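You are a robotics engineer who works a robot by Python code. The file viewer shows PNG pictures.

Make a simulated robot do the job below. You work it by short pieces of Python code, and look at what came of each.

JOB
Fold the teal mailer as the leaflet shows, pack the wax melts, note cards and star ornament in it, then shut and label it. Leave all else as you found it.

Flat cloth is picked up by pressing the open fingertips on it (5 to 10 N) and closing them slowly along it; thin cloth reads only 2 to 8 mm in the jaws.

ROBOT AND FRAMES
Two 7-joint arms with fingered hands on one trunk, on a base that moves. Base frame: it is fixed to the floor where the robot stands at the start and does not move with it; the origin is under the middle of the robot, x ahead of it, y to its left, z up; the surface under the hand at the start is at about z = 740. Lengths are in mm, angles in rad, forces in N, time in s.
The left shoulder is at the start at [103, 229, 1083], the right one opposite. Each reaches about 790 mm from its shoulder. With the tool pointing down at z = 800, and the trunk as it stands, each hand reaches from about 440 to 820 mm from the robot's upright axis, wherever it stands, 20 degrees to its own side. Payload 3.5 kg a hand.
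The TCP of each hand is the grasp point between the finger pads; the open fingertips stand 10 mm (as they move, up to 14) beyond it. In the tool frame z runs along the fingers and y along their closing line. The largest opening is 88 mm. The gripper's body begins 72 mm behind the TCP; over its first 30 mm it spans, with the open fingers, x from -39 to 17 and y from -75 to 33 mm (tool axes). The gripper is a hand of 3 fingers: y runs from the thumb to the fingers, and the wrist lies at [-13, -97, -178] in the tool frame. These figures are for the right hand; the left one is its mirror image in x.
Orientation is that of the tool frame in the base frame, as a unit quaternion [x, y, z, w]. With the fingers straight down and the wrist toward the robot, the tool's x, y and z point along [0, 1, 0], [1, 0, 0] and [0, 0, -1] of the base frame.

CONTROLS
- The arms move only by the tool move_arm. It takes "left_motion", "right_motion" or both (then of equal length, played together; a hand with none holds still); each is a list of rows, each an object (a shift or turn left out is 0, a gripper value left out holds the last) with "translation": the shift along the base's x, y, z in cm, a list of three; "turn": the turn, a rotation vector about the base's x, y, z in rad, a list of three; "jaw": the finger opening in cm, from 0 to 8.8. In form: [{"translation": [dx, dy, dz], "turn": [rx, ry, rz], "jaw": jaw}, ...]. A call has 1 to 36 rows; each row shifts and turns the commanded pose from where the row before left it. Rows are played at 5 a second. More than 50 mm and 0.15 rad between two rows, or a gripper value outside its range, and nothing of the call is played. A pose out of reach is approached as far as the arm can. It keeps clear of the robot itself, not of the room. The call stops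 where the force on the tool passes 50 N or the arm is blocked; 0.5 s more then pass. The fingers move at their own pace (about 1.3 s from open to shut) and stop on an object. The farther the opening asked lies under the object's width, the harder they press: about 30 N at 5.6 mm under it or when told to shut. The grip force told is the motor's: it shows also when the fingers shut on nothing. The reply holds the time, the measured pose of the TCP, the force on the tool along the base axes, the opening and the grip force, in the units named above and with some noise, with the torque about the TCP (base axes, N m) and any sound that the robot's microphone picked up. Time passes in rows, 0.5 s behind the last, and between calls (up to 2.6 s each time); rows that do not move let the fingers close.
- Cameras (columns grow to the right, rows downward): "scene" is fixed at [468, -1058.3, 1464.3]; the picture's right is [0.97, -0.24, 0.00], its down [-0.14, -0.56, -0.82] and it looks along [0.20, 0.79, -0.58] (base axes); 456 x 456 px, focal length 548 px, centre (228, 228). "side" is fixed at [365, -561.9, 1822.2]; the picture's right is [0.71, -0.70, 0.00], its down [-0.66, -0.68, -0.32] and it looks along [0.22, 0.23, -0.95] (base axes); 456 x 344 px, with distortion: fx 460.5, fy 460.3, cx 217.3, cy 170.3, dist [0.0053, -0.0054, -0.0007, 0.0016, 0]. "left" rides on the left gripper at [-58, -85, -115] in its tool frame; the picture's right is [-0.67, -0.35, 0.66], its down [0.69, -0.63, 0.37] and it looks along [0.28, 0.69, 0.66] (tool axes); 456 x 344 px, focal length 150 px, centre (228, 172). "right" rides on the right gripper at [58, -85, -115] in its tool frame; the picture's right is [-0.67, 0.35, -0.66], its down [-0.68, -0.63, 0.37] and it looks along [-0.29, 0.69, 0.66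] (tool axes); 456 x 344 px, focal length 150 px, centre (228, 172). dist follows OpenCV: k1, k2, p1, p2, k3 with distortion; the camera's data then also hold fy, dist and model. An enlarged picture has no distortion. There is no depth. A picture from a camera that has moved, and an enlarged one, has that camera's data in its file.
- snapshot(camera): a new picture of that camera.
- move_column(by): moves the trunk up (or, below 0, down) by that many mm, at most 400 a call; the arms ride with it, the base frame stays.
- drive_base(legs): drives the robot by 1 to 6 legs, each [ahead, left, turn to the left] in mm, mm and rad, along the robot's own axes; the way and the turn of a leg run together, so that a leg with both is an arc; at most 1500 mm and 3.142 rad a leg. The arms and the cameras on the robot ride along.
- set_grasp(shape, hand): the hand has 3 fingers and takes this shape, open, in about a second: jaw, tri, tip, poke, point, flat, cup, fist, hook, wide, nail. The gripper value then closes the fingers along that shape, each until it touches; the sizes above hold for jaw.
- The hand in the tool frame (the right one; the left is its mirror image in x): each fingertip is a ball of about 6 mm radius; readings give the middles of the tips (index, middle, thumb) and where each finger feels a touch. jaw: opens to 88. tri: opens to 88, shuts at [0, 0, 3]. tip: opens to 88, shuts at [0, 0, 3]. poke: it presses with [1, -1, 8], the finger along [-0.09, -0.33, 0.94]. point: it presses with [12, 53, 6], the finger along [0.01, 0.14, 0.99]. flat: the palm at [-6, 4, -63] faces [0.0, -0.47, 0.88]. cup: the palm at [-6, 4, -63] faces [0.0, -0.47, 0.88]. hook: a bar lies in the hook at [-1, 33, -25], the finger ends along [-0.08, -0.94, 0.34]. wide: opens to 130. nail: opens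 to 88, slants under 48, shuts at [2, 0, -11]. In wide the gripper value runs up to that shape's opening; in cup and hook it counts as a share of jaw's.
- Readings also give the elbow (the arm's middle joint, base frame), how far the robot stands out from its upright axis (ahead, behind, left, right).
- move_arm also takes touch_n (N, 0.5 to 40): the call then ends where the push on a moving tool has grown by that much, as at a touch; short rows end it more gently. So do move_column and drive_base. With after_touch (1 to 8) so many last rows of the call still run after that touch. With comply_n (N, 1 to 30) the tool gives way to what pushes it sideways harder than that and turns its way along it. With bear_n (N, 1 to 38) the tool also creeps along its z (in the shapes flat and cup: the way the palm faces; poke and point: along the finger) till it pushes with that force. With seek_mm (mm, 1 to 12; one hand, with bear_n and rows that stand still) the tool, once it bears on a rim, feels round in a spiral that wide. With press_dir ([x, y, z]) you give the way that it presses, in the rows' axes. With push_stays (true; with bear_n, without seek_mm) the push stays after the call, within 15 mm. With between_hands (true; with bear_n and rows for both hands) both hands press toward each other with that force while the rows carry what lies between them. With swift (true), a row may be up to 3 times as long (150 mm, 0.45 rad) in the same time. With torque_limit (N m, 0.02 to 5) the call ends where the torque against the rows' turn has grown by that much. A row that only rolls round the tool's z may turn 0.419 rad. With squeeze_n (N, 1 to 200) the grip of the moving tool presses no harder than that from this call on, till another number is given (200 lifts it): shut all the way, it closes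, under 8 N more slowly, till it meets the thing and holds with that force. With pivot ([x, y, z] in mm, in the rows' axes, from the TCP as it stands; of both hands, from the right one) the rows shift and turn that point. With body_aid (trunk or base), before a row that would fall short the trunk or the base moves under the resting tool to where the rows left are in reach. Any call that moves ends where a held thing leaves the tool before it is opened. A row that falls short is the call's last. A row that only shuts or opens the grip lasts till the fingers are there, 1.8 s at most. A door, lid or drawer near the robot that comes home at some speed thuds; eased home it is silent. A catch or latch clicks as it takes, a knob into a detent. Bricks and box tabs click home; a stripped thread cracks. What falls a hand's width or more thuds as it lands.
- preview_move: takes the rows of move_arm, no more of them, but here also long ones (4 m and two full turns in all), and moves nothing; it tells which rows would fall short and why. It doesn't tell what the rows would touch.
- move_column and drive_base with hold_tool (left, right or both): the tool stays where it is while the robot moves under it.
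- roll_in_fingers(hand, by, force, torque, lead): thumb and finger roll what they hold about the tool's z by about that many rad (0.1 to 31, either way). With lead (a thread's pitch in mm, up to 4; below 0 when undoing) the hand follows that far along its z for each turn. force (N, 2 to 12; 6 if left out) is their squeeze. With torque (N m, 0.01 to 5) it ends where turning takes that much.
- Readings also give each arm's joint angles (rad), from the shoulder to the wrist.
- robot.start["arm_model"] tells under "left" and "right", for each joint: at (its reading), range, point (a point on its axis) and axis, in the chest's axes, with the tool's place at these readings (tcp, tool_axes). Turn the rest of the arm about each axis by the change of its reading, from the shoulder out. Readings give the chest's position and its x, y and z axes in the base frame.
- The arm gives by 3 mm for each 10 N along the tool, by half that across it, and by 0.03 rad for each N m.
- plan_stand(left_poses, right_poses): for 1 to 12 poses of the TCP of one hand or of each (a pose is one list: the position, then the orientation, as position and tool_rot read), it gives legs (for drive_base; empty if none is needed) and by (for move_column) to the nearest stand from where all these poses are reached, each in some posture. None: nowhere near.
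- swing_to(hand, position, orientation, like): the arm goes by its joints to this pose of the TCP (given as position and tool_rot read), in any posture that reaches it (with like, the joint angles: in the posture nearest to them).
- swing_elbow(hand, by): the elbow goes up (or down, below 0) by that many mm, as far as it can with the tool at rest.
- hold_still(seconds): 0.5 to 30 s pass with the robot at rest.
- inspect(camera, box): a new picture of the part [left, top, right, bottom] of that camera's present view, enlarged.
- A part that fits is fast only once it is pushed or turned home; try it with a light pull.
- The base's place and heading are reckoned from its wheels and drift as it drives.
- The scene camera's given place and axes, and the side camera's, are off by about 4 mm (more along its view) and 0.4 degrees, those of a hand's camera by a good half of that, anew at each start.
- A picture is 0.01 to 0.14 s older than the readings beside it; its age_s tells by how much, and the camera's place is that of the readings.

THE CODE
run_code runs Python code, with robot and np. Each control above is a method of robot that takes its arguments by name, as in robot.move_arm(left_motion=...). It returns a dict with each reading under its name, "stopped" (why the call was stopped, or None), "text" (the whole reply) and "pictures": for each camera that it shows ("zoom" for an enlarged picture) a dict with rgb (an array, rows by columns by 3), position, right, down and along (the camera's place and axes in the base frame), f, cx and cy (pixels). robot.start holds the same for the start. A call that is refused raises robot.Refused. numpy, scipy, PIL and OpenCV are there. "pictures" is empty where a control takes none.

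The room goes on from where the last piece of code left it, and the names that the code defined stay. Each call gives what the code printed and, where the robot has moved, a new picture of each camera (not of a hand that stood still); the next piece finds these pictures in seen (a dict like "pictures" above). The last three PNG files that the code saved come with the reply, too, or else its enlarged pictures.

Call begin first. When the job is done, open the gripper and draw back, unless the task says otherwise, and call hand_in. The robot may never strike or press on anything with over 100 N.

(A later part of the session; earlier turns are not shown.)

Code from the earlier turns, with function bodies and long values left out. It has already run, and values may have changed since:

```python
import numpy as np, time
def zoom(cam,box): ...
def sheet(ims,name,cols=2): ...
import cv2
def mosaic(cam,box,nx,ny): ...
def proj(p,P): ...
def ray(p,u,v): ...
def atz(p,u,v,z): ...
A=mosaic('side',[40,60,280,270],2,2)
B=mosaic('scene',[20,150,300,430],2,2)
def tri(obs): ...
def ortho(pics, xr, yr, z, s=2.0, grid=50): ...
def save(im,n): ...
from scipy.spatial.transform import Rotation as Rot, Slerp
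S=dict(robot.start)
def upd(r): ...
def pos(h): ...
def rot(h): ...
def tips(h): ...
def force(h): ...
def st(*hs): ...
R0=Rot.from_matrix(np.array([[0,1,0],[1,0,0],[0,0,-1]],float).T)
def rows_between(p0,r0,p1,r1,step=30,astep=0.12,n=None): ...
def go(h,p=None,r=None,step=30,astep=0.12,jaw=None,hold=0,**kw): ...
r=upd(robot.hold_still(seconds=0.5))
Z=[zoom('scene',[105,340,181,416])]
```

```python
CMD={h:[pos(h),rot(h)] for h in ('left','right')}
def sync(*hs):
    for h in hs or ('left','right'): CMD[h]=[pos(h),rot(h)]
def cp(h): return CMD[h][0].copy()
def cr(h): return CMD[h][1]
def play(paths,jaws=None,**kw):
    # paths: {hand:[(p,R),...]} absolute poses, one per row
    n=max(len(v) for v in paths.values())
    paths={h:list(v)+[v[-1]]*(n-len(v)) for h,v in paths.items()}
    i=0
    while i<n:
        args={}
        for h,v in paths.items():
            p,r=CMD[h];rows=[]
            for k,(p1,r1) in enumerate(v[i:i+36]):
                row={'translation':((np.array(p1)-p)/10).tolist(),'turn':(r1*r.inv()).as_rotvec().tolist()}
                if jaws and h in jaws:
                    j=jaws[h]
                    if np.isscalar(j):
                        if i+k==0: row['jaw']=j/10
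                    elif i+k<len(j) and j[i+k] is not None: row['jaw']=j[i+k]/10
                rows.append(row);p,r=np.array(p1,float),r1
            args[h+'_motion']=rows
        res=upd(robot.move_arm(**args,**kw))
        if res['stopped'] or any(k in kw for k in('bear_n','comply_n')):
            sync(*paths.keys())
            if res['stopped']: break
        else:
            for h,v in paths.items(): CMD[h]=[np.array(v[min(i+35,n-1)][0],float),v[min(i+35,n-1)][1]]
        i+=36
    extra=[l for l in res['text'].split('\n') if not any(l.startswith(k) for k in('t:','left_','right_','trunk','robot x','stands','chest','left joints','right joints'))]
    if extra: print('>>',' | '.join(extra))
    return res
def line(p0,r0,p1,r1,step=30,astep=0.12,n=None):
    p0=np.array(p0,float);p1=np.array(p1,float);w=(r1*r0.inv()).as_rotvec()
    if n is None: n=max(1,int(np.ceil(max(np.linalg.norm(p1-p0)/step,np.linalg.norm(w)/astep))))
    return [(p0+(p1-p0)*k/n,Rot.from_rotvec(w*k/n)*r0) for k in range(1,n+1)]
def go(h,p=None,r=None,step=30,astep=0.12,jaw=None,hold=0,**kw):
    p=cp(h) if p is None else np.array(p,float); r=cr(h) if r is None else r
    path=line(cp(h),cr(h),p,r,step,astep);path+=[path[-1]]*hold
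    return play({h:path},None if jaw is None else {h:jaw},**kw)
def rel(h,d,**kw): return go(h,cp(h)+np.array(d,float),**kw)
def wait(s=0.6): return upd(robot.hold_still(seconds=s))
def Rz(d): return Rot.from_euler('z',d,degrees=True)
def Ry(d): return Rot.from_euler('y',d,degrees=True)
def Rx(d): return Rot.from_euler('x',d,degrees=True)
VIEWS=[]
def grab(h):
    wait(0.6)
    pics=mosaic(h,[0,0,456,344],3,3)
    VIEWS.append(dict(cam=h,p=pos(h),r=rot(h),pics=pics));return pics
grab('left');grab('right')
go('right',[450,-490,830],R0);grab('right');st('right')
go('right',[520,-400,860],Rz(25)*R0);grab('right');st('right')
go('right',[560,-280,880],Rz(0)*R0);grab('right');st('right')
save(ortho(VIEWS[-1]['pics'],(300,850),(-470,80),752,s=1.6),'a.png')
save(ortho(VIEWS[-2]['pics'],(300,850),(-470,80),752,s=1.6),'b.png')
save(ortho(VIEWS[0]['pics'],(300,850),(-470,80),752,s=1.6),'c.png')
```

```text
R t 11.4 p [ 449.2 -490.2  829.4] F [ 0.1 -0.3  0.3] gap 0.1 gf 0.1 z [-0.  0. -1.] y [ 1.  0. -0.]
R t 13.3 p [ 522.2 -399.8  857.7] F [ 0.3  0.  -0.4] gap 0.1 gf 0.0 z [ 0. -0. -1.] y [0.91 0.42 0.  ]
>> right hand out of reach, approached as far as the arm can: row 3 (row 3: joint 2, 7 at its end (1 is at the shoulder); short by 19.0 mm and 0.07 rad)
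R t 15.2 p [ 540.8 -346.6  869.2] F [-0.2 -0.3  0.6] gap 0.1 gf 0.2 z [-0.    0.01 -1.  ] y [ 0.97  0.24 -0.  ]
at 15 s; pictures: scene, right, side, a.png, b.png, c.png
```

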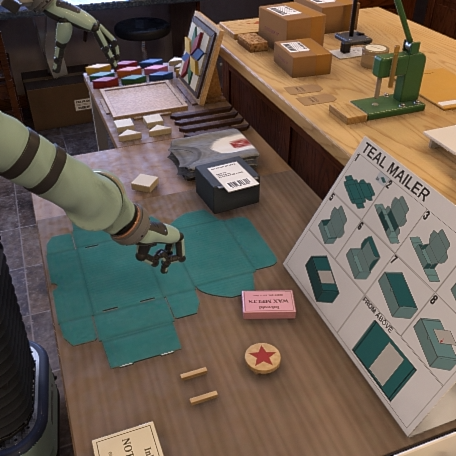

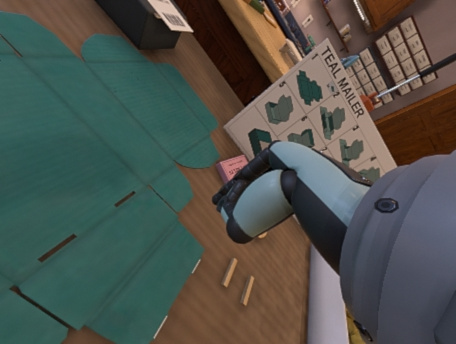

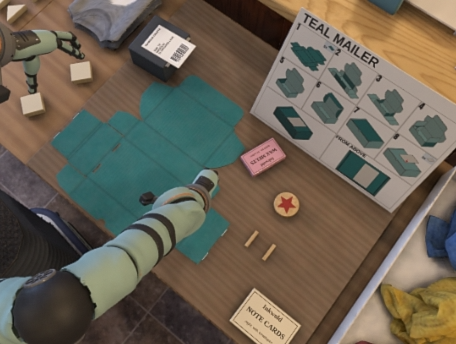

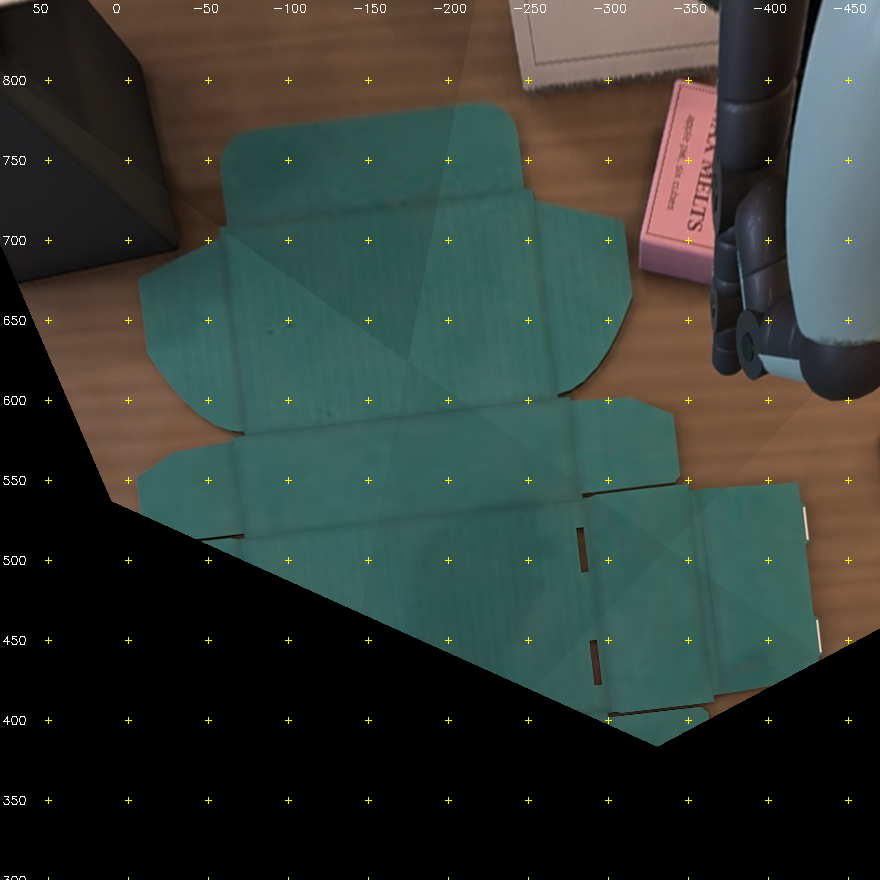

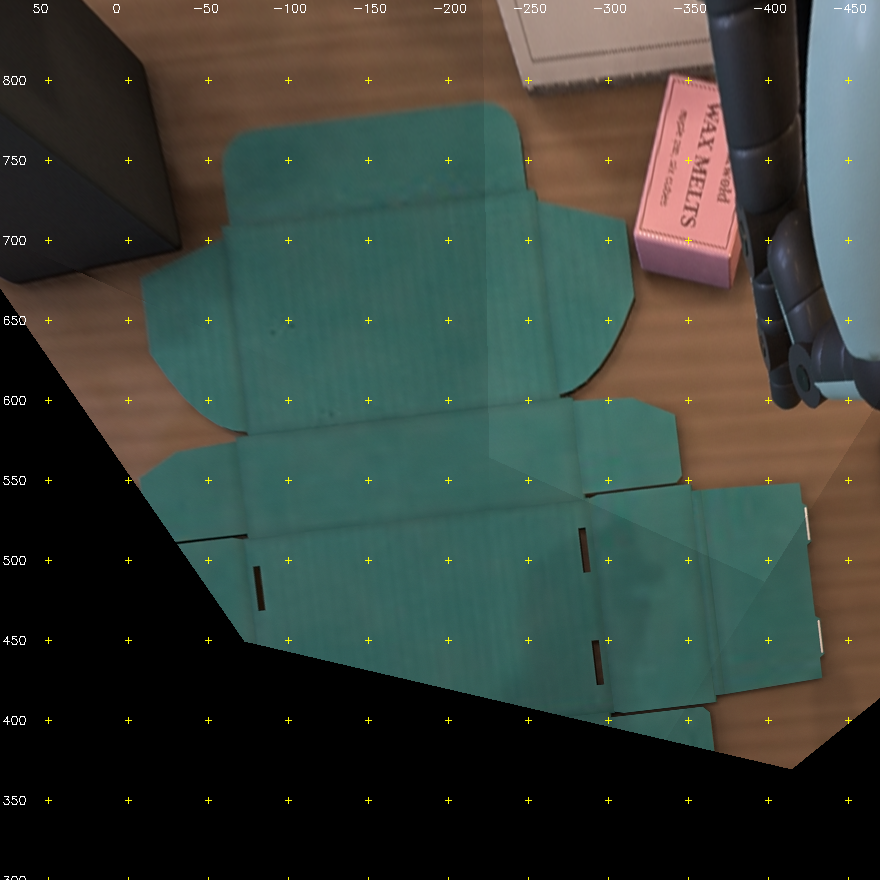

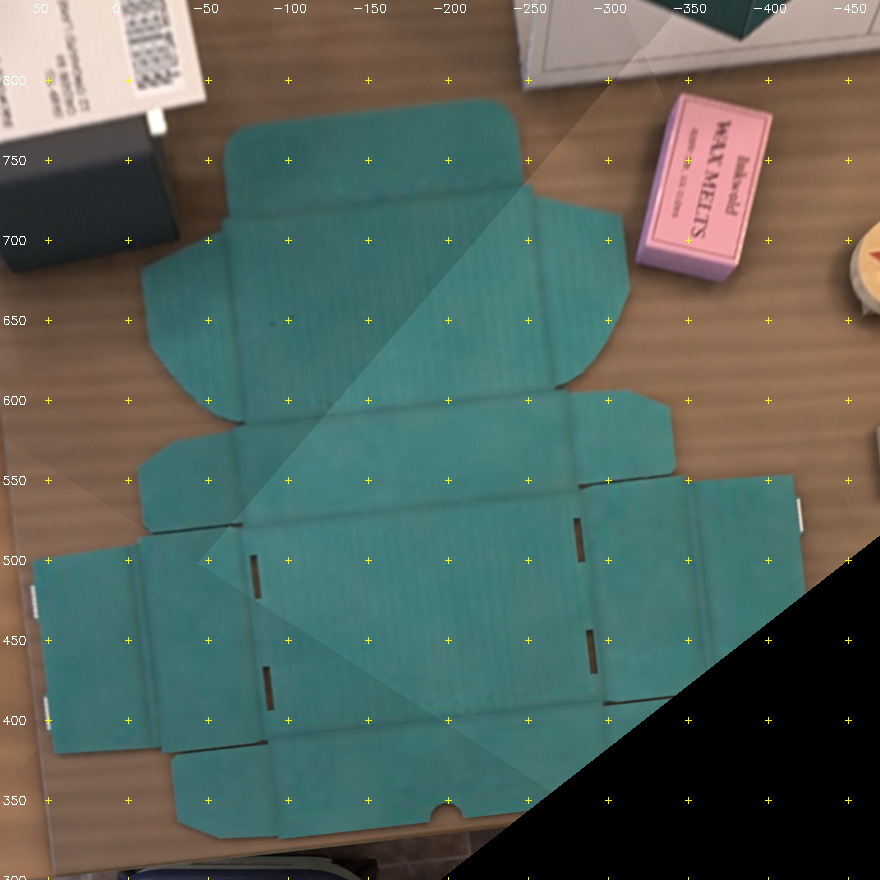

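```python
sync()
from scipy.optimize import least_squares
AM={h:{k:np.array(v) for k,v in robot.start['arm_model'][h].items()} for h in('left','right')}
def rodr(a,t):
    K=np.array([[0,-a[2],a[1]],[a[2],0,-a[0]],[-a[1],a[0],0]]);return np.eye(3)+np.sin(t)*K+(1-np.cos(t))*K@K
for h in AM:
    AM[h]['axis']=AM[h]['axis']/np.linalg.norm(AM[h]['axis'],axis=1)[:,None]
    AM[h]['R']=Rot.from_matrix(AM[h]['tool_axes'].T).as_matrix()
def chest(): return np.array(S['chest position'],float),Rot.from_matrix(np.array(S['chest axes'],float).T).as_matrix()
def fk(h,q,ch=None):
    m=AM[h];t,R=ch if ch is not None else chest();t=t.copy();R=R.copy()
    P=[];Ax=[]
    for i in range(7):
        P.append(R@m['point'][i]+t);Ax.append(R@m['axis'][i])
        Q=rodr(m['axis'][i],q[i]-m['at'][i]);t=t+R@(m['point'][i]-Q@m['point'][i]);R=R@Q
    return R@m['tcp']+t,R@m['R'],np.array(P),np.array(Ax)
def qq(h): return np.array(S[h+'_joint angles'],float)
for h in AM:
    p,R,P,Ax=fk(h,qq(h));print(h,p,pos(h),(Rot.from_matrix(R)*rot(h).inv()).as_rotvec(),qq(h));print(P);print(S[h+'_elbow'])
def ik(h,p,r,q0,ch=None,it=60,center=0.0):
    m=AM[h];lo,hi=m['range'][:,0],m['range'][:,1];q=np.array(q0,float);Rt=r.as_matrix()
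    ch=ch if ch is not None else chest()
    for k in range(it):
        pc,Rc,P,Ax=fk(h,q,ch)
        e=np.r_[(p-pc)/200,Rot.from_matrix(Rt@Rc.T).as_rotvec()]
        if np.linalg.norm(e)<1e-3 and (center==0 or k>it-8): break
        J=np.vstack([np.cross(Ax,pc-P).T/200,Ax.T])
        Jp=J.T@np.linalg.inv(J@J.T+1e-3*np.eye(6))
        dq=Jp@e
        if center and k<it-10:
            g=np.exp(-(q-lo)/0.25)-np.exp(-(hi-q)/0.25)
            dq+=center*(np.eye(7)-Jp@J)@g
        n=np.abs(dq).max()
        if n>0.4: dq*=0.4/n
        q=np.clip(q+dq,lo,hi)
    pc,Rc,P,Ax=fk(h,q,ch)
    return q,np.linalg.norm(p-pc)+200*np.linalg.norm(Rot.from_matrix(Rt@Rc.T).as_rotvec())
def margin(h,q): m=AM[h]['range'];return min((q-m[:,0]).min(),(m[:,1]-q).min())
rng=np.random.default_rng(0)
def iks(h,p,r,n=20,ch=None):
    m=AM[h]['range'];out=[]
    for k in range(n):
        q0=rng.uniform(m[:,0]*0.8,m[:,1]*0.8)
        q,e=ik(h,np.array(p,float),r,q0,ch,center=0.5)
        if e<2 and not any(np.abs(q-o).max()<0.35 for o in out): out.append(q)
    return sorted(out,key=lambda q:-margin(h,q))
t0=time.time()
for q in iks('right',[560,-280,880],R0): print(q,round(margin('right',q),2),fk('right',q)[2][3])
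print(time.time()-t0)
import os;print(os.cpu_count())
```

```text
left [ 458.29  -74.39 1135.41] [ 461.2  -75.2 1132.8] [-0. -0. -0.] [ 2.63  0.63 -1.53  1.59 -1.94  1.77 -2.18]
[[  86.26  173.51 1050.58]
 [ 104.75  229.86 1082.52]
 [ 165.58  235.9  1149.06]
 [ 311.06  221.18 1303.68]
 [ 340.29  131.52 1321.16]
 [ 361.08  -61.63 1313.09]
 [ 394.31  -61.68 1269.2 ]]
[309.0, 223.9, 1304.2]
right [ 538.88 -344.99  873.51] [ 540.8 -346.6  869.2] [-0.   -0.01  0.  ] [-0.42  2.57  0.13  1.87 -0.61  0.11  2.94]
[[  86.3  -172.49 1050.63]
 [  78.86 -239.36 1054.3 ]
 [ 119.77 -289.95 1117.03]
 [ 239.29 -408.53 1247.17]
 [ 319.2  -410.46 1194.16]
 [ 447.45 -381.46 1051.02]
 [ 479.74 -373.29 1007.19]]
[238.2, -408.9, 1248.0]
[ 0.82  0.98 -0.21  2.    1.44 -1.96  1.32] 0.51 [ 267.92 -456.25  924.9 ]
[ 1.61  1.51 -1.41  2.04 -2.37  1.16 -2.34] 0.48 [ 262.76 -489.94 1117.24]
[ 1.67  1.51 -1.48  2.04  1.4  -1.13  1.44] 0.48 [ 263.27 -488.11 1124.35]
[ 0.97 -0.02  0.54  2.01  0.91 -2.6   0.71] 0.26 [ 308.01 -202.72  833.46]
[-0.81  2.43  0.84  1.88  1.46 -0.75  1.41] 0.13 [ 256.61 -437.71 1195.26]
[-0.79  2.44  0.82  1.88 -2.06  0.74 -2.11] 0.13 [ 256.83 -436.13 1197.31]
[ 2.29 -0.28  2.26  2.02 -0.61 -1.36 -1.06] 0.12 [ 340.72  -42.69 1128.71]
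1.3837308883666992
2
at 15 s; pictures: none, as the robot has not moved
```

```python
print(robot.preview_move(right_motion=[{'translation':[-8,-12,10],'turn':[0,0,-0.2]}])['text'])
go('right',[470,-470,980],Rz(0)*R0);wait();st('right');print(qq('right'));sync('right')
print(robot.preview_move(right_motion=[{'translation':[-5,-5,2],'turn':[0,0,-1.2]}])['text'])
Z=zoom('right',[0,0,456,344]);save(Z['rgb'],'a.png')
```

```text
every row is in reach
right fingertips at the last pose, as now bent (base frame): [[458.0, -465.0, 970.0], [456.0, -475.0, 1011.0], [455.0, -462.0, 1007.0]]
R t 17.6 p [ 466.  -469.2  982.1] F [-0.1  0.3 -0.1] gap 0.1 gf 0.1 z [ 0. -0. -1.] y [ 1. -0.  0.]
[ 0.36  2.54 -0.58  1.94 -0.56  0.45  2.7 ]
right hand would fall short: row 1 (row 1: joint 2, 7 at its end (1 is at the shoulder); short by 63.0 mm and 1.065 rad; another posture of the arm reaches the last pose; with body_aid the robot looks for a place from which the rows are in reach)
right fingertips at the last pose, as now bent (base frame): [[419.0, -519.0, 1000.0], [410.0, -520.0, 1041.0], [422.0, -516.0, 1037.0]]
at 18 s; pictures: scene, right, side, a.png
```

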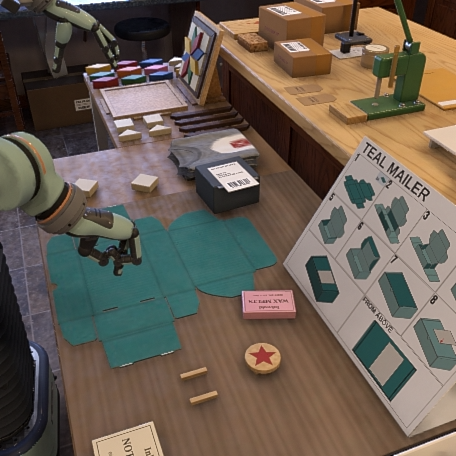

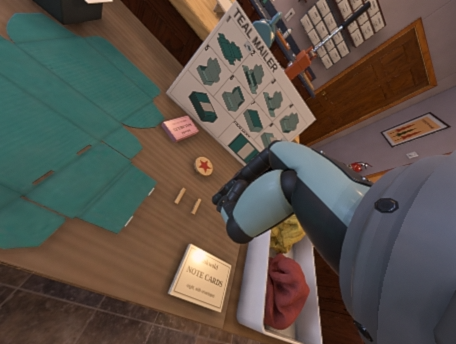

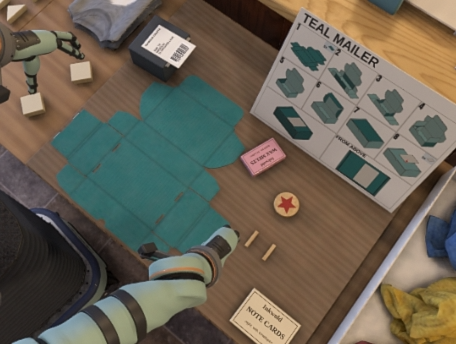

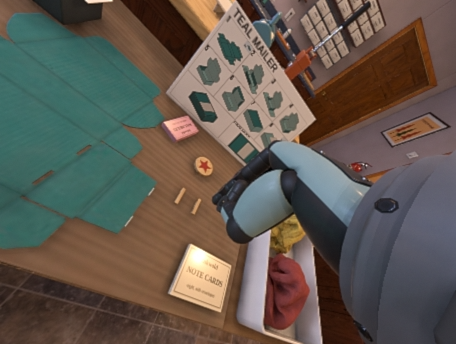

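```python
def swing(h,p,r,like=None):
    kw={} if like is None else {'like':[float(x) for x in like]}
    res=upd(robot.swing_to(hand=h,position=[float(x) for x in p],orientation=r.as_quat().tolist(),**kw))
    CMD[h]=[np.array(p,float),r]
    if res['stopped']: sync(h);print('STOP',res['stopped'])
    return res
p=[430,-470,1020];r=Rz(-50)*R0
for q in iks('right',p,r): print(q,round(margin('right',q),2),fk('right',q)[2][3])
q,e=ik('right',np.array([470,-430,1000.]),R0,[1.67,1.51,-1.48,2.04,1.4,-1.13,1.44],center=.5);print(q,e)
res=swing('right',[470,-430,1000.],R0,q);st('right');print(qq('right'),S['right_elbow'])
go('right',p,r);wait();st('right');print(qq('right'),S['right_elbow'])
```

```text
[-0.18  1.75  0.83  2.06  2.   -2.12  2.06] 0.45 [ 115.51 -535.29 1117.28]
[ 1.27  2.13 -0.82  2.15  1.95 -1.71  1.92] 0.37 [  91.43 -510.75 1188.75]
[ 1.67  0.08  1.17  2.16 -0.37 -2.29  0.06] 0.35 [ 403.91 -184.11 1018.8 ]
[1.77 0.04 1.26 2.16 1.16 2.12 1.6 ] 0.35 [ 403.34 -166.18 1043.14]
[ 1.97  2.07 -1.45  2.17 -2.42  1.89 -2.37] 0.35 [  99.96 -523.78 1157.44]
[ 1.67  2.08 -1.29  2.05  1.98 -1.15  0.76] 5.5224884648911345e-09
R t 20.4 p [ 468.8 -430.  1000.4] F [ 0.7 -1.   0.4] gap 0.1 gf 0.0 z [-0. -0. -1.] y [ 1. -0. -0.]
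[ 1.54  2.1  -1.16  2.06  2.   -1.13  0.76] [92.0, -516.2, 1174.3]
R t 22.9 p [ 430.1 -469.7 1020.5] F [-0.2  0.4  0.1] gap 0.1 gf 0.1 z [ 0. -0. -1.] y [ 0.64 -0.76  0.  ]
[ 1.46  2.11 -0.97  2.16  1.95 -1.77  1.94] [92.8, -511.0, 1181.0]
at 23 s; pictures: scene, right, side
```

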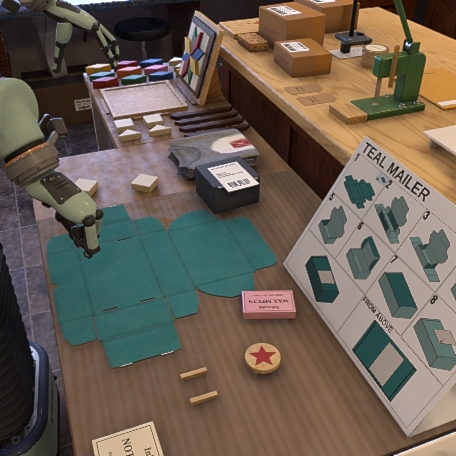

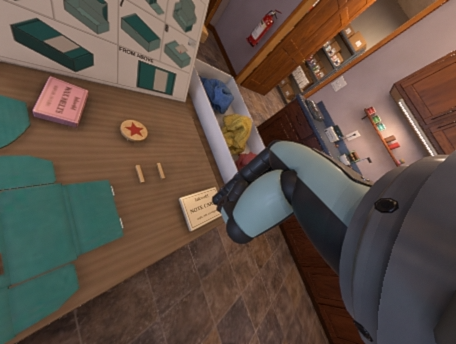

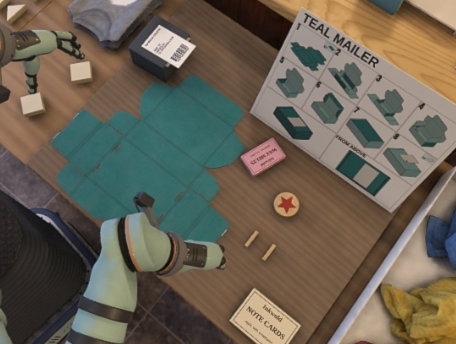

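```python
grab('right')
go('right',[480,-280,1020],Rz(20)*R0);wait();st('right');print(qq('right'))
grab('right')
res=upd(robot.drive_base(legs=[[-57,0,0],[0,-248,0],[0,0,0.117]]));print(res['text']);wait();sync()
```

```text
R t 26.8 p [ 480.2 -280.5 1020.6] F [-0.8  0.   1. ] gap 0.1 gf 0.1 z [-0.  0. -1.] y [ 0.94  0.34 -0.  ]
[ 1.56  1.79 -0.93  2.17  2.04 -1.32  0.9 ]
t: 30.4
left_position: [407.8, -267.7, 1133.3]
left_tool_rot: [0.664, 0.747, 0.001, -0.002]
left_wrist_force: [-0.1, -0.2, 0.1]
left_moment: [0.01, 0.02, 0.02]
left_finger_gap: 87.7
left_gripper_force: 0.1
left_shape: jaw
left_fingertips: [[-5.2, 48.8, 2.9], [9.2, 49.4, 2.6], [0.2, -50.0, 0.5]]
left_joint angles: [2.616, 0.628, -1.534, 1.6, -1.943, 1.768, -2.175]
left_elbow: [222.6, 11.0, 1306.9]
right_position: [450.2, -468.5, 1020.4]
right_tool_rot: [0.524, 0.852, -0.001, -0.001]
right_wrist_force: [0.9, 0.6, 0.5]
right_moment: [0.01, 0.01, -0.03]
right_finger_gap: 0.1
right_gripper_force: 0.2
right_shape: poke
right_fingertips: [[1.4, -1.8, 1.5], [-5.9, -3.5, -38.5], [5.4, -2.9, -34.7]]
right_joint angles: [1.559, 1.794, -0.932, 2.173, 2.044, -1.318, 0.902]
right_elbow: [180.7, -739.7, 1155.9]
trunk travel left (down, up): [-146.0, 308.0]
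robot x, y, heading: [-59.9, -244.6, 0.117]
stands out: [525.0, 259.0, 295.0, 590.0]
chest position: [-11.1, -241.8, 1061.9]
chest axes: [[0.9614, 0.1133, -0.2506], [-0.1165, 0.9932, 0.002], [0.2491, 0.0273, 0.9681]]
at 31 s; pictures: scene, right, left, side, 143_zoom.png, 144_zoom.png, 145_zoom.png
```

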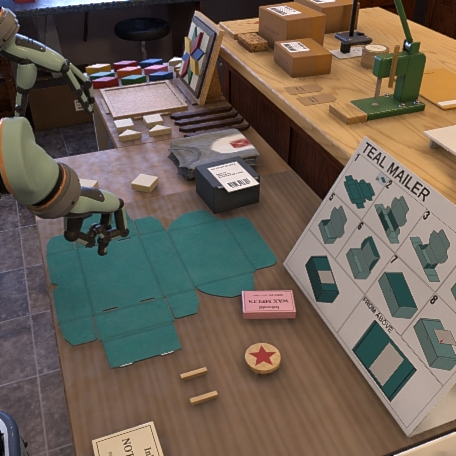

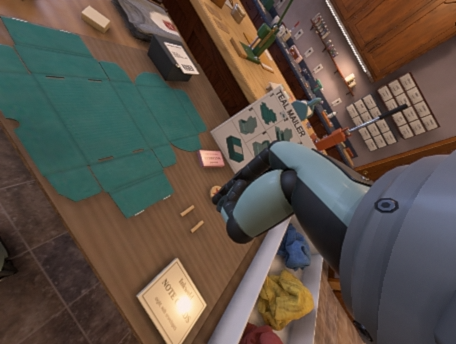

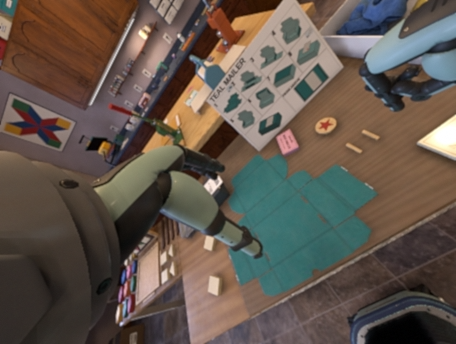

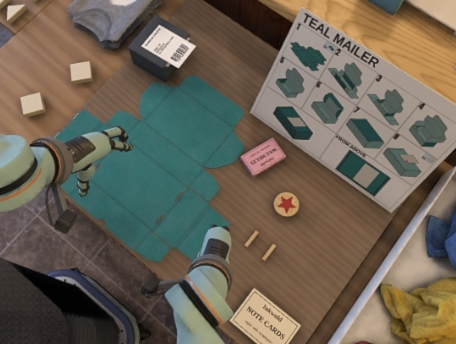

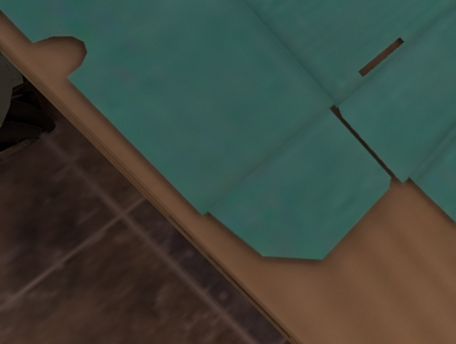

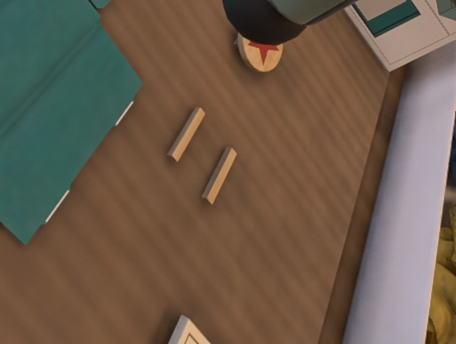

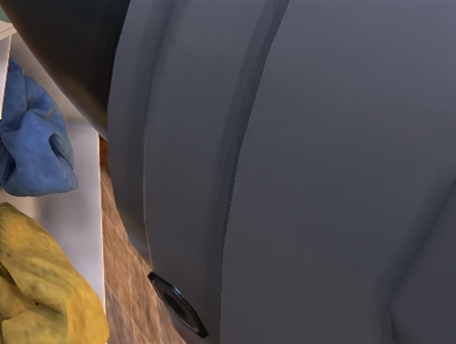

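```python
OW=np.array([459.,-187.,749.]);RW=Rz(6.7)
def toW(p): return RW.inv().apply(np.array(p,float)-OW)
def fromW(p): return RW.apply(np.array(p,float))+OW
def pos(h): return toW(S[h+'_position'])
def rot(h): return RW.inv()*Rot.from_quat(S[h+'_tool_rot'])
def force(h): return RW.inv().apply(np.array(S[h+'_wrist_force'],float))
def moment(h): return RW.inv().apply(np.array(S[h+'_moment'],float))
def chest(): return toW(S['chest position']),RW.inv().as_matrix()@Rot.from_matrix(np.array(S['chest axes'],float).T).as_matrix()
def mkrows(h,v,jaws=None,i=0):
    p,r=CMD[h];rows=[]
    for k,(p1,r1) in enumerate(v):
        row={'translation':RW.apply((np.array(p1)-p)/10).tolist(),'turn':RW.apply((r1*r.inv()).as_rotvec()).tolist()}
        if jaws and h in jaws and jaws[h] is not None:
            j=jaws[h]
            if np.isscalar(j):
                if i+k==0: row['jaw']=j/10
            elif i+k<len(j) and j[i+k] is not None: row['jaw']=j[i+k]/10
        rows.append(row);p,r=np.array(p1,float),r1
    return rows
def extra(res): return [l for l in res['text'].split('\n') if not any(l.startswith(k) for k in('t:','left_','right_','trunk travel','robot x','stands','chest','left joints','right joints'))]
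def play(paths,jaws=None,quiet=False,**kw):
    n=max(len(v) for v in paths.values())
    paths={h:list(v)+[v[-1]]*(n-len(v)) for h,v in paths.items()}
    i=0
    if 'press_dir' in kw: kw['press_dir']=RW.apply(np.array(kw['press_dir'],float)).tolist()
    while i<n:
        args={h+'_motion':mkrows(h,v[i:i+36],jaws,i) for h,v in paths.items()}
        res=upd(robot.move_arm(**args,**kw))
        ex=extra(res)
        short=any('out of reach' in l or 'short by' in l for l in ex)
        res['short']=short
        if ex and (not quiet or short): print('>>',' | '.join(ex)[:400])
        if res['stopped'] or short or any(k in kw for k in('bear_n','comply_n')):
            sync(*paths.keys())
            if res['stopped'] or short: break
        else:
            for h,v in paths.items(): CMD[h]=[np.array(v[min(i+35,n-1)][0],float),v[min(i+35,n-1)][1]]
        i+=36
    return res
def prev(h,path): return robot.preview_move(**{h+'_motion':mkrows(h,path)})['text'].split('\n')[0]
def swing(h,p,r,like=None):
    kw={} if like is None else {'like':[float(x) for x in like]}
    res=upd(robot.swing_to(hand=h,position=fromW(p).tolist(),orientation=(RW*r).as_quat().tolist(),**kw))
    CMD[h]=[np.array(p,float),r]
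    if res['stopped']: sync(h);print('STOP',res['stopped'])
    return res
def st(*hs):
    for h in hs or ('left','right'):
        print(h[0].upper(),'p',pos(h).round(1),'err',(pos(h)-cp(h)).round(1),'F',force(h).round(1),'gap',S[h+'_finger_gap'],'gf',S[h+'_gripper_force'],'q',qq(h), 'touch',touch(h))
def touch(h):
    for l in S['text'].split('\n'):
        if l.startswith(h+'_touch'): return l.split(':',1)[1]
    return None
def picW(p,cam):
    q=dict(p);q['position']=toW(p['position'])
    for k in('right','down','along'): q[k]=RW.inv().apply(np.array(p[k],float))
    q['cam']=cam;return q
CAL={}
def correct(q):
    if q['cam'] in CAL:
        x=CAL[q['cam']];q=dict(q)
        Rc=np.array([q['right'],q['down'],q['along']]).T
        q['position']=q['position']+Rc@x[:3];Rc=Rc@Rot.from_rotvec(x[3:]).as_matrix()
        q['right'],q['down'],q['along']=Rc.T
    return q
def zoom(cam,box):
    r=robot.inspect(camera=cam, box=[int(round(b)) for b in box]); return correct(picW(r['pictures']['zoom'],cam))
OLD=VIEWS;VIEWS=[]
sync();st()
QN=[1.56,1.6,-1.2,2.1,1.7,-1.2,1.1]
q,e=ik('left',np.array([-20,170,220.]),Rz(-30)*R0,QN,center=.5);print(q,e)
swing('left',[-20,170,220.],Rz(-30)*R0,q);st('left')
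for pl,rl,pr,rr in [([-20,170,220.],Rz(-30)*R0,[-20,-170,220.],Rz(30)*R0),
                    ([-20,170,110.],Rz(-10)*R0,[-20,-170,110.],Rz(10)*R0),
                    ([20,130,140.],Rz(-70)*R0,[20,-130,140.],Rz(70)*R0),
                    ([60,200,200.],Rz(-40)*Ry(20)*R0,[60,-200,200.],Rz(40)*Ry(20)*R0)]:
    n=max(len(line(*CMD['left'],pl,rl)),len(line(*CMD['right'],pr,rr)))
    res=play({'left':line(*CMD['left'],pl,rl,n=n),'right':line(*CMD['right'],pr,rr,n=n)})
    grab('left');grab('right');st()
save(np.hstack([ortho(VIEWS[0]['pics'],(-150,330),(-260,260),3,s=1),ortho(VIEWS[1]['pics'],(-150,330),(-260,260),3,s=1)]),'a.png')
save(np.hstack([ortho(VIEWS[4]['pics'],(-150,330),(-260,260),3,s=1),ortho(VIEWS[5]['pics'],(-150,330),(-260,260),3,s=1)]),'b.png')
```

```text
L p [-59.8 -73.7 384.1] err [0. 0. 0.] F [ 0.3  0.4 -0.3] gap 87.7 gf 0.0 q [ 2.62  0.63 -1.53  1.6  -1.94  1.77 -2.17] touch None
R p [ -41.4 -278.1  271.4] err [0. 0. 0.] F [0.6 0.3 0.4] gap 0.1 gf 0.0 q [ 1.56  1.79 -0.93  2.17  2.04 -1.32  0.9 ] touch None
[ 1.55  1.39 -0.99  2.17  1.78 -1.36  1.09] 3.794060510743808e-09
L p [-19.7 169.8 220.5] err [ 0.3 -0.2  0.5] F [-0.4 -0.1 -0.5] gap 87.8 gf 0.0 q [ 1.55  1.41 -0.98  2.18  1.78 -1.36  1.09] touch None
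L p [-19.6 170.  220.3] err [0.4 0.  0.3] F [ 0.1 -0.6 -0.1] gap 87.8 gf 0.0 q [ 1.55  1.41 -0.98  2.18  1.78 -1.36  1.09] touch None
R p [ -19.3 -169.   222.6] err [0.7 1.  2.6] F [-0.2 -0.2  0.3] gap 0.1 gf 0.1 q [ 1.57  1.42 -1.    2.18  1.8  -1.36  1.08] touch None
L p [-21.3 171.3 109.9] err [-1.3  1.3 -0.1] F [-0.5  0.1  0.2] gap 87.8 gf 0.2 q [ 1.39  1.27 -1.15  2.27  1.32 -1.49  1.7 ] touch None
R p [ -21.2 -170.6  111.1] err [-1.2 -0.6  1.1] F [-0.8  0.2  0.1] gap 0.1 gf 0.1 q [ 1.39  1.29 -1.15  2.27  1.32 -1.45  1.67] touch None
L p [ 19.9 129.  140.1] err [-0.1 -1.   0.1] F [ 0.1  0.4 -0.2] gap 87.8 gf 0.0 q [ 1.4   1.14 -1.    1.81  2.04 -1.19  0.02] touch None
R p [  20.1 -130.8  140.1] err [ 0.1 -0.8  0.1] F [-0.6  0.7 -0.8] gap 0.1 gf 0.1 q [ 1.4   1.16 -1.01  1.81  2.06 -1.18 -0.01] touch None
L p [ 59.5 200.7 199.6] err [-0.5  0.7 -0.4] F [-0.1  0.8  0.8] gap 87.8 gf 0.0 q [ 1.75  1.13 -1.23  1.55  2.18 -1.62  0.61] touch None
R p [  60.9 -202.1  199.9] err [ 0.9 -2.1 -0.1] F [ 0.6 -1.3 -0.1] gap 0.1 gf 0.0 q [ 1.75  1.15 -1.24  1.55  2.19 -1.62  0.58] touch None
at 48 s; pictures: scene, right, left, side, a.png, b.png
```

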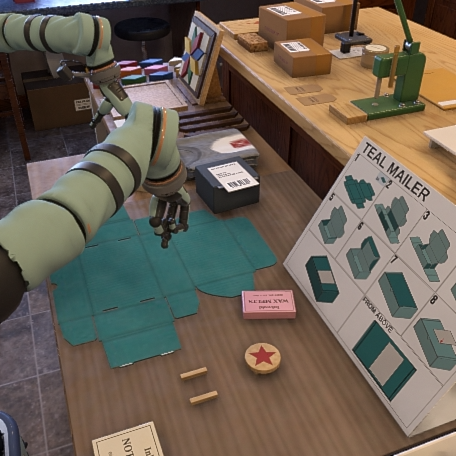

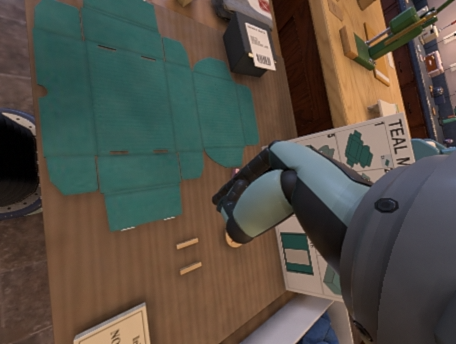

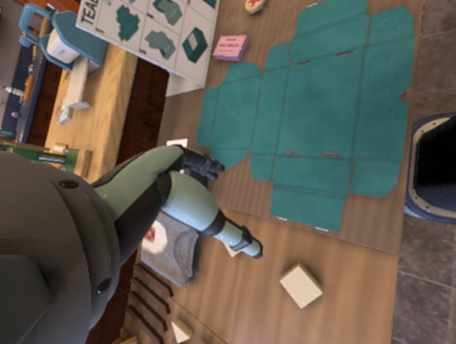

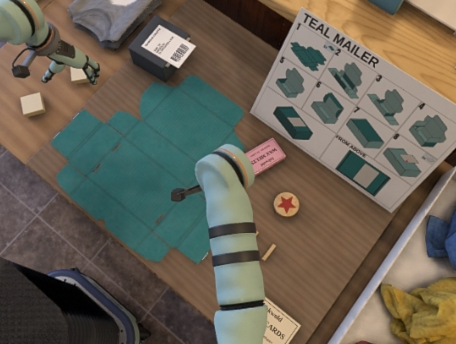

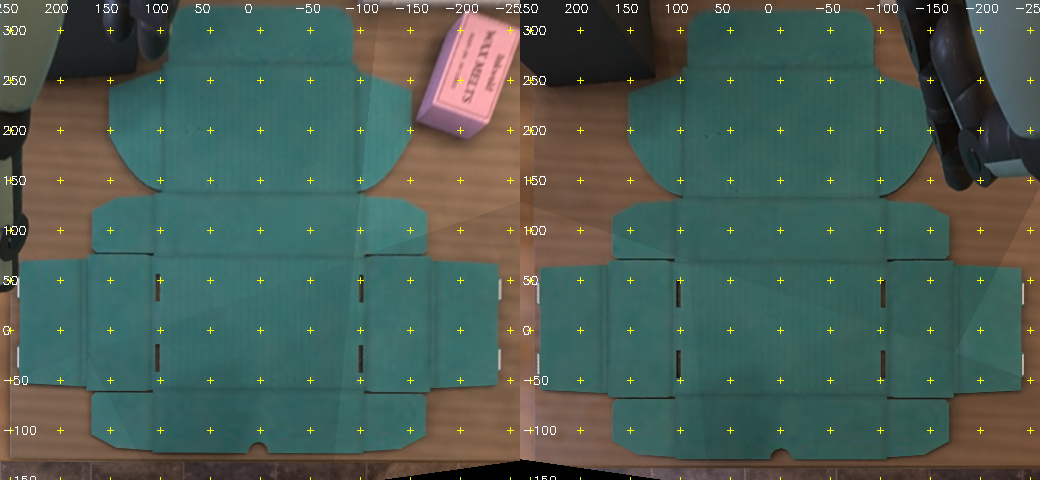

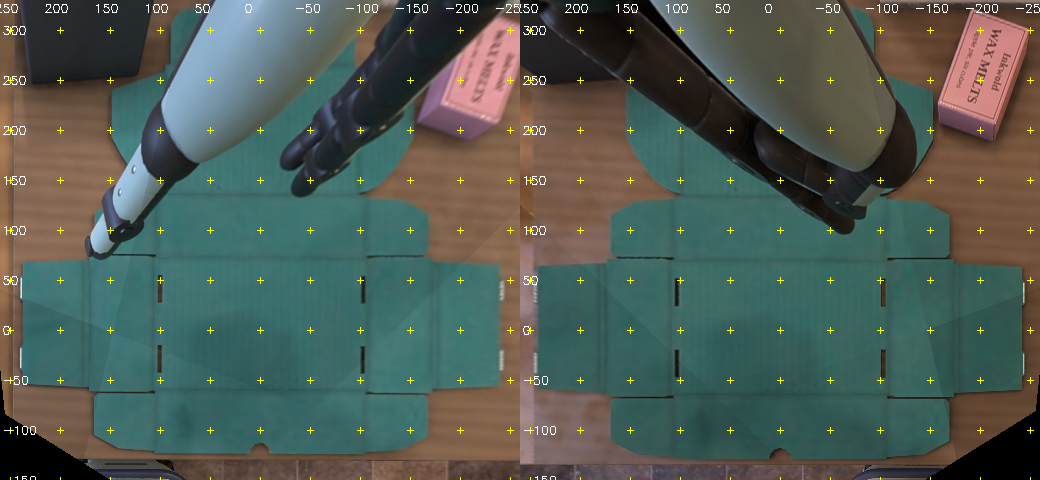

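```python
def teal(im):
    f=im.astype(np.float32);return np.clip((f[...,1]-f[...,0])/(f[...,1]+f[...,0]+10)*4+0.3,0,1)
ALLV=VIEWS+[dict(cam='side',pics=[picW(p,'side') for p in A]),dict(cam='scene',pics=[picW(p,'scene') for p in B])]
feats=[(37,102),(-34,102),(37,-103),(-34,-103),(-122,0),(63,-240),(-60,-240),(63,240),(-60,240),(70,-170),(70,168),(-66,-170),(-66,168),(116,-168),(116,167),(-113,-167),(-113,167),(134,-102),(134,100),(240,-153),(240,151),(262,-97),(262,96),(312,-87),(312,86)]
def patch(pics,c,half,z=3,s=3): return ortho(pics,(c[0]-half,c[0]+half),(c[1]-half,c[1]+half),z,s=s,grid=0)
ref=VIEWS[7]['pics'] ; ref2=VIEWS[1]['pics']
OBS=[]
for fi,c in enumerate(feats):
    best=None
    for rf in (VIEWS[7],VIEWS[1],VIEWS[0],VIEWS[6]):
        T=teal(patch(rf['pics'],c,20));ob=[]
        for vi,v in enumerate(ALLV):
            I=patch(v['pics'],c,55 if v['cam']=='scene' else 34);half=I.shape[0]/6
            M=cv2.matchTemplate(teal(I),T,cv2.TM_CCOEFF_NORMED);_,mx,_,(j,i)=cv2.minMaxLoc(M)
            if mx<0.9 or i in(0,M.shape[0]-1) or j in(0,M.shape[1]-1): continue
            di=0.5*(M[i-1,j]-M[i+1,j])/(M[i-1,j]-2*M[i,j]+M[i+1,j]);dj=0.5*(M[i,j-1]-M[i,j+1])/(M[i,j-1]-2*M[i,j]+M[i,j+1])
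            X=np.array([c[0]+half-20-(i+di)/3,c[1]+half-20-(j+dj)/3,3]);p=v['pics'][0]
            ob.append((fi,vi,proj(p,X)))
        if best is None or len(ob)>len(best): best=ob
    if len(best)>=4: OBS+=best
    print(fi,len(best),end='; ')
cams=['left','right','side','scene'];NF=len(feats)
def resid(x,show=False):
    C={c:x[6*k:6*k+6] for k,c in enumerate(cams)};P=x[24:24+3*NF].reshape(-1,3);out=[]
    pc=[]
    for v in ALLV:
        q=v['pics'][0];xx=C[v['cam']];Rc=np.array([q['right'],q['down'],q['along']]).T
        pc.append((q['position']+Rc@xx[:3],Rc@Rot.from_rotvec(xx[3:]/1000).as_matrix(),q))
    for fi,vi,uv in OBS:
        o,Rc,q=pc[vi];d=Rc.T@(P[fi]-o)
        e=(d[:2]/d[2]-(uv-[q['cx'],q['cy']])/q['f'])*d[2]
        out+=list(e/0.5)
    if show: print('rms mm',np.sqrt(np.mean(np.array(out)**2))*0.5)
    for c in cams: out+=list(C[c][:3]/(2.5 if c in('left','right') else 6))+list(C[c][3:]/(4.5 if c in('left','right') else 8))
    for fi in range(NF): out+=[(P[fi,2]-3)/(0.5 if fi<4 else 5),(P[fi,0]-feats[fi][0])/100,(P[fi,1]-feats[fi][1])/100]
    return np.array(out)
x0=np.r_[np.zeros(24),np.array([[*f,3] for f in feats]).ravel()]
sol=least_squares(resid,x0,loss='soft_l1',f_scale=2);resid(x0,True);resid(sol.x,True)
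print(sol.x[:24].reshape(4,6));PF=sol.x[24:].reshape(-1,3)
for f,p in zip(feats,PF): print(f,p)
```

```text
0 10; 1 9; 2 9; 3 8; 4 8; 5 8; 6 8; 7 8; 8 8; 9 10; 10 10; 11 8; 12 9; 13 10; 14 9; 15 8; 16 9; 17 9; 18 9; 19 7; 20 9; 21 8; 22 8; 23 8; 24 8; rms mm 4.4578450200626785
rms mm 2.489490638077175
[[ 1.77 -0.46 -4.61 -0.47  0.14  2.81]
 [-0.68  1.36  2.28  0.84  0.64  6.1 ]
 [-0.34  4.08 -1.52  8.88  1.13  6.23]
 [-0.76  3.86 -4.52 -4.16  3.27  1.79]]
(37, 102) [ 39.28 102.44   2.79]
(-34, 102) [-31.42 101.58   2.58]
(37, -103) [  38.65 -102.59    2.05]
(-34, -103) [ -33.   -102.61    2.05]
(-122, 0) [-120.24    0.65    1.95]
(63, -240) [  62.78 -239.74    1.67]
(-60, -240) [ -59.98 -238.97    1.69]
(63, 240) [ 65.6  237.79   3.5 ]
(-60, 240) [-63.79 240.64   2.65]
(70, -170) [  70.12 -170.18    1.75]
(70, 168) [ 72.4  166.74   2.75]
(-66, -170) [ -65.59 -169.56    1.11]
(-66, 168) [-63.29 168.16   2.28]
(116, -168) [ 116.   -168.34    1.92]
(116, 167) [117.82 164.69   3.41]
(-113, -167) [-112.14 -166.05    1.63]
(-113, 167) [-110.62  168.49    2.27]
(134, -102) [ 134.39 -102.91    1.82]
(134, 100) [136.03  99.41   2.05]
(240, -153) [ 236.92 -154.41    2.73]
(240, 151) [236.05 150.63   3.91]
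(262, -97) [261.44 -98.55   2.21]
(262, 96) [263.76  95.35   3.5 ]
(312, -87) [311.63 -89.27   1.95]
(312, 86) [311.16  82.59   3.71]
at 48 s; pictures: none, as the robot has not moved
```

```python
for it in range(2):
    e=resid(sol.x)[:2*len(OBS)].reshape(-1,2)*0.5;n=np.linalg.norm(e,axis=1)
    OBS=[o for o,k in zip(OBS,n) if k<(3 if it==0 else 2)]
    sol=least_squares(resid,sol.x,loss='soft_l1',f_scale=2);resid(sol.x,True)
e=resid(sol.x)[:2*len(OBS)].reshape(-1,2)*0.5
for vi,v in enumerate(ALLV):
    m=np.array([o[1]==vi for o in OBS]);print(vi,v['cam'],m.sum(),e[m].mean(0),e[m].std(0))
print(sol.x[:24].reshape(4,6));PF=sol.x[24:].reshape(-1,3);print(PF[:,2])
for k,c in enumerate(cams): CAL[c]=sol.x[6*k:6*k+6]*np.array([1,1,1,1e-3,1e-3,1e-3])
for v in ALLV: v['pics']=[correct(p) for p in v['pics']]
save(ortho(VIEWS[7]['pics'],(-145,335),(-255,255),2.5,s=2.4,grid=20),'a.png')
```

```text
rms mm 0.3957174926011921
rms mm 0.3670252249878242
0 left 22 [-0.09  0.17] [0.21 0.17]
1 right 24 [ 0.41 -0.49] [0.37 0.3 ]
2 left 19 [-0.1  -0.27] [0.19 0.2 ]
3 right 18 [-0.35  0.64] [0.35 0.18]
4 left 17 [-0.18  0.16] [0.2  0.34]
5 right 20 [0.02 0.07] [0.51 0.32]
6 left 23 [ 0.34 -0.06] [0.28 0.23]
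7 right 23 [-0.12 -0.04] [0.37 0.25]
8 side 23 [0. 0.] [0.1  0.14]
9 scene 22 [-0.  0.] [0.19 0.15]
[[ 1.89 -0.46 -4.75 -0.56 -0.13  2.67]
 [-0.68  1.35  2.21  0.87  0.66  5.97]
 [-0.17  4.39 -1.63  9.13  0.98  6.08]
 [-0.95  2.39 -6.75 -5.33  3.69  1.57]]
[2.79 2.58 2.06 2.04 1.92 1.64 1.61 3.46 2.6  1.74 3.15 1.55 2.27 1.91 3.41 1.58 2.25 1.81 2.06 2.29 3.85 2.17 3.44 2.83 3.64]
at 48 s; pictures: a.png
```

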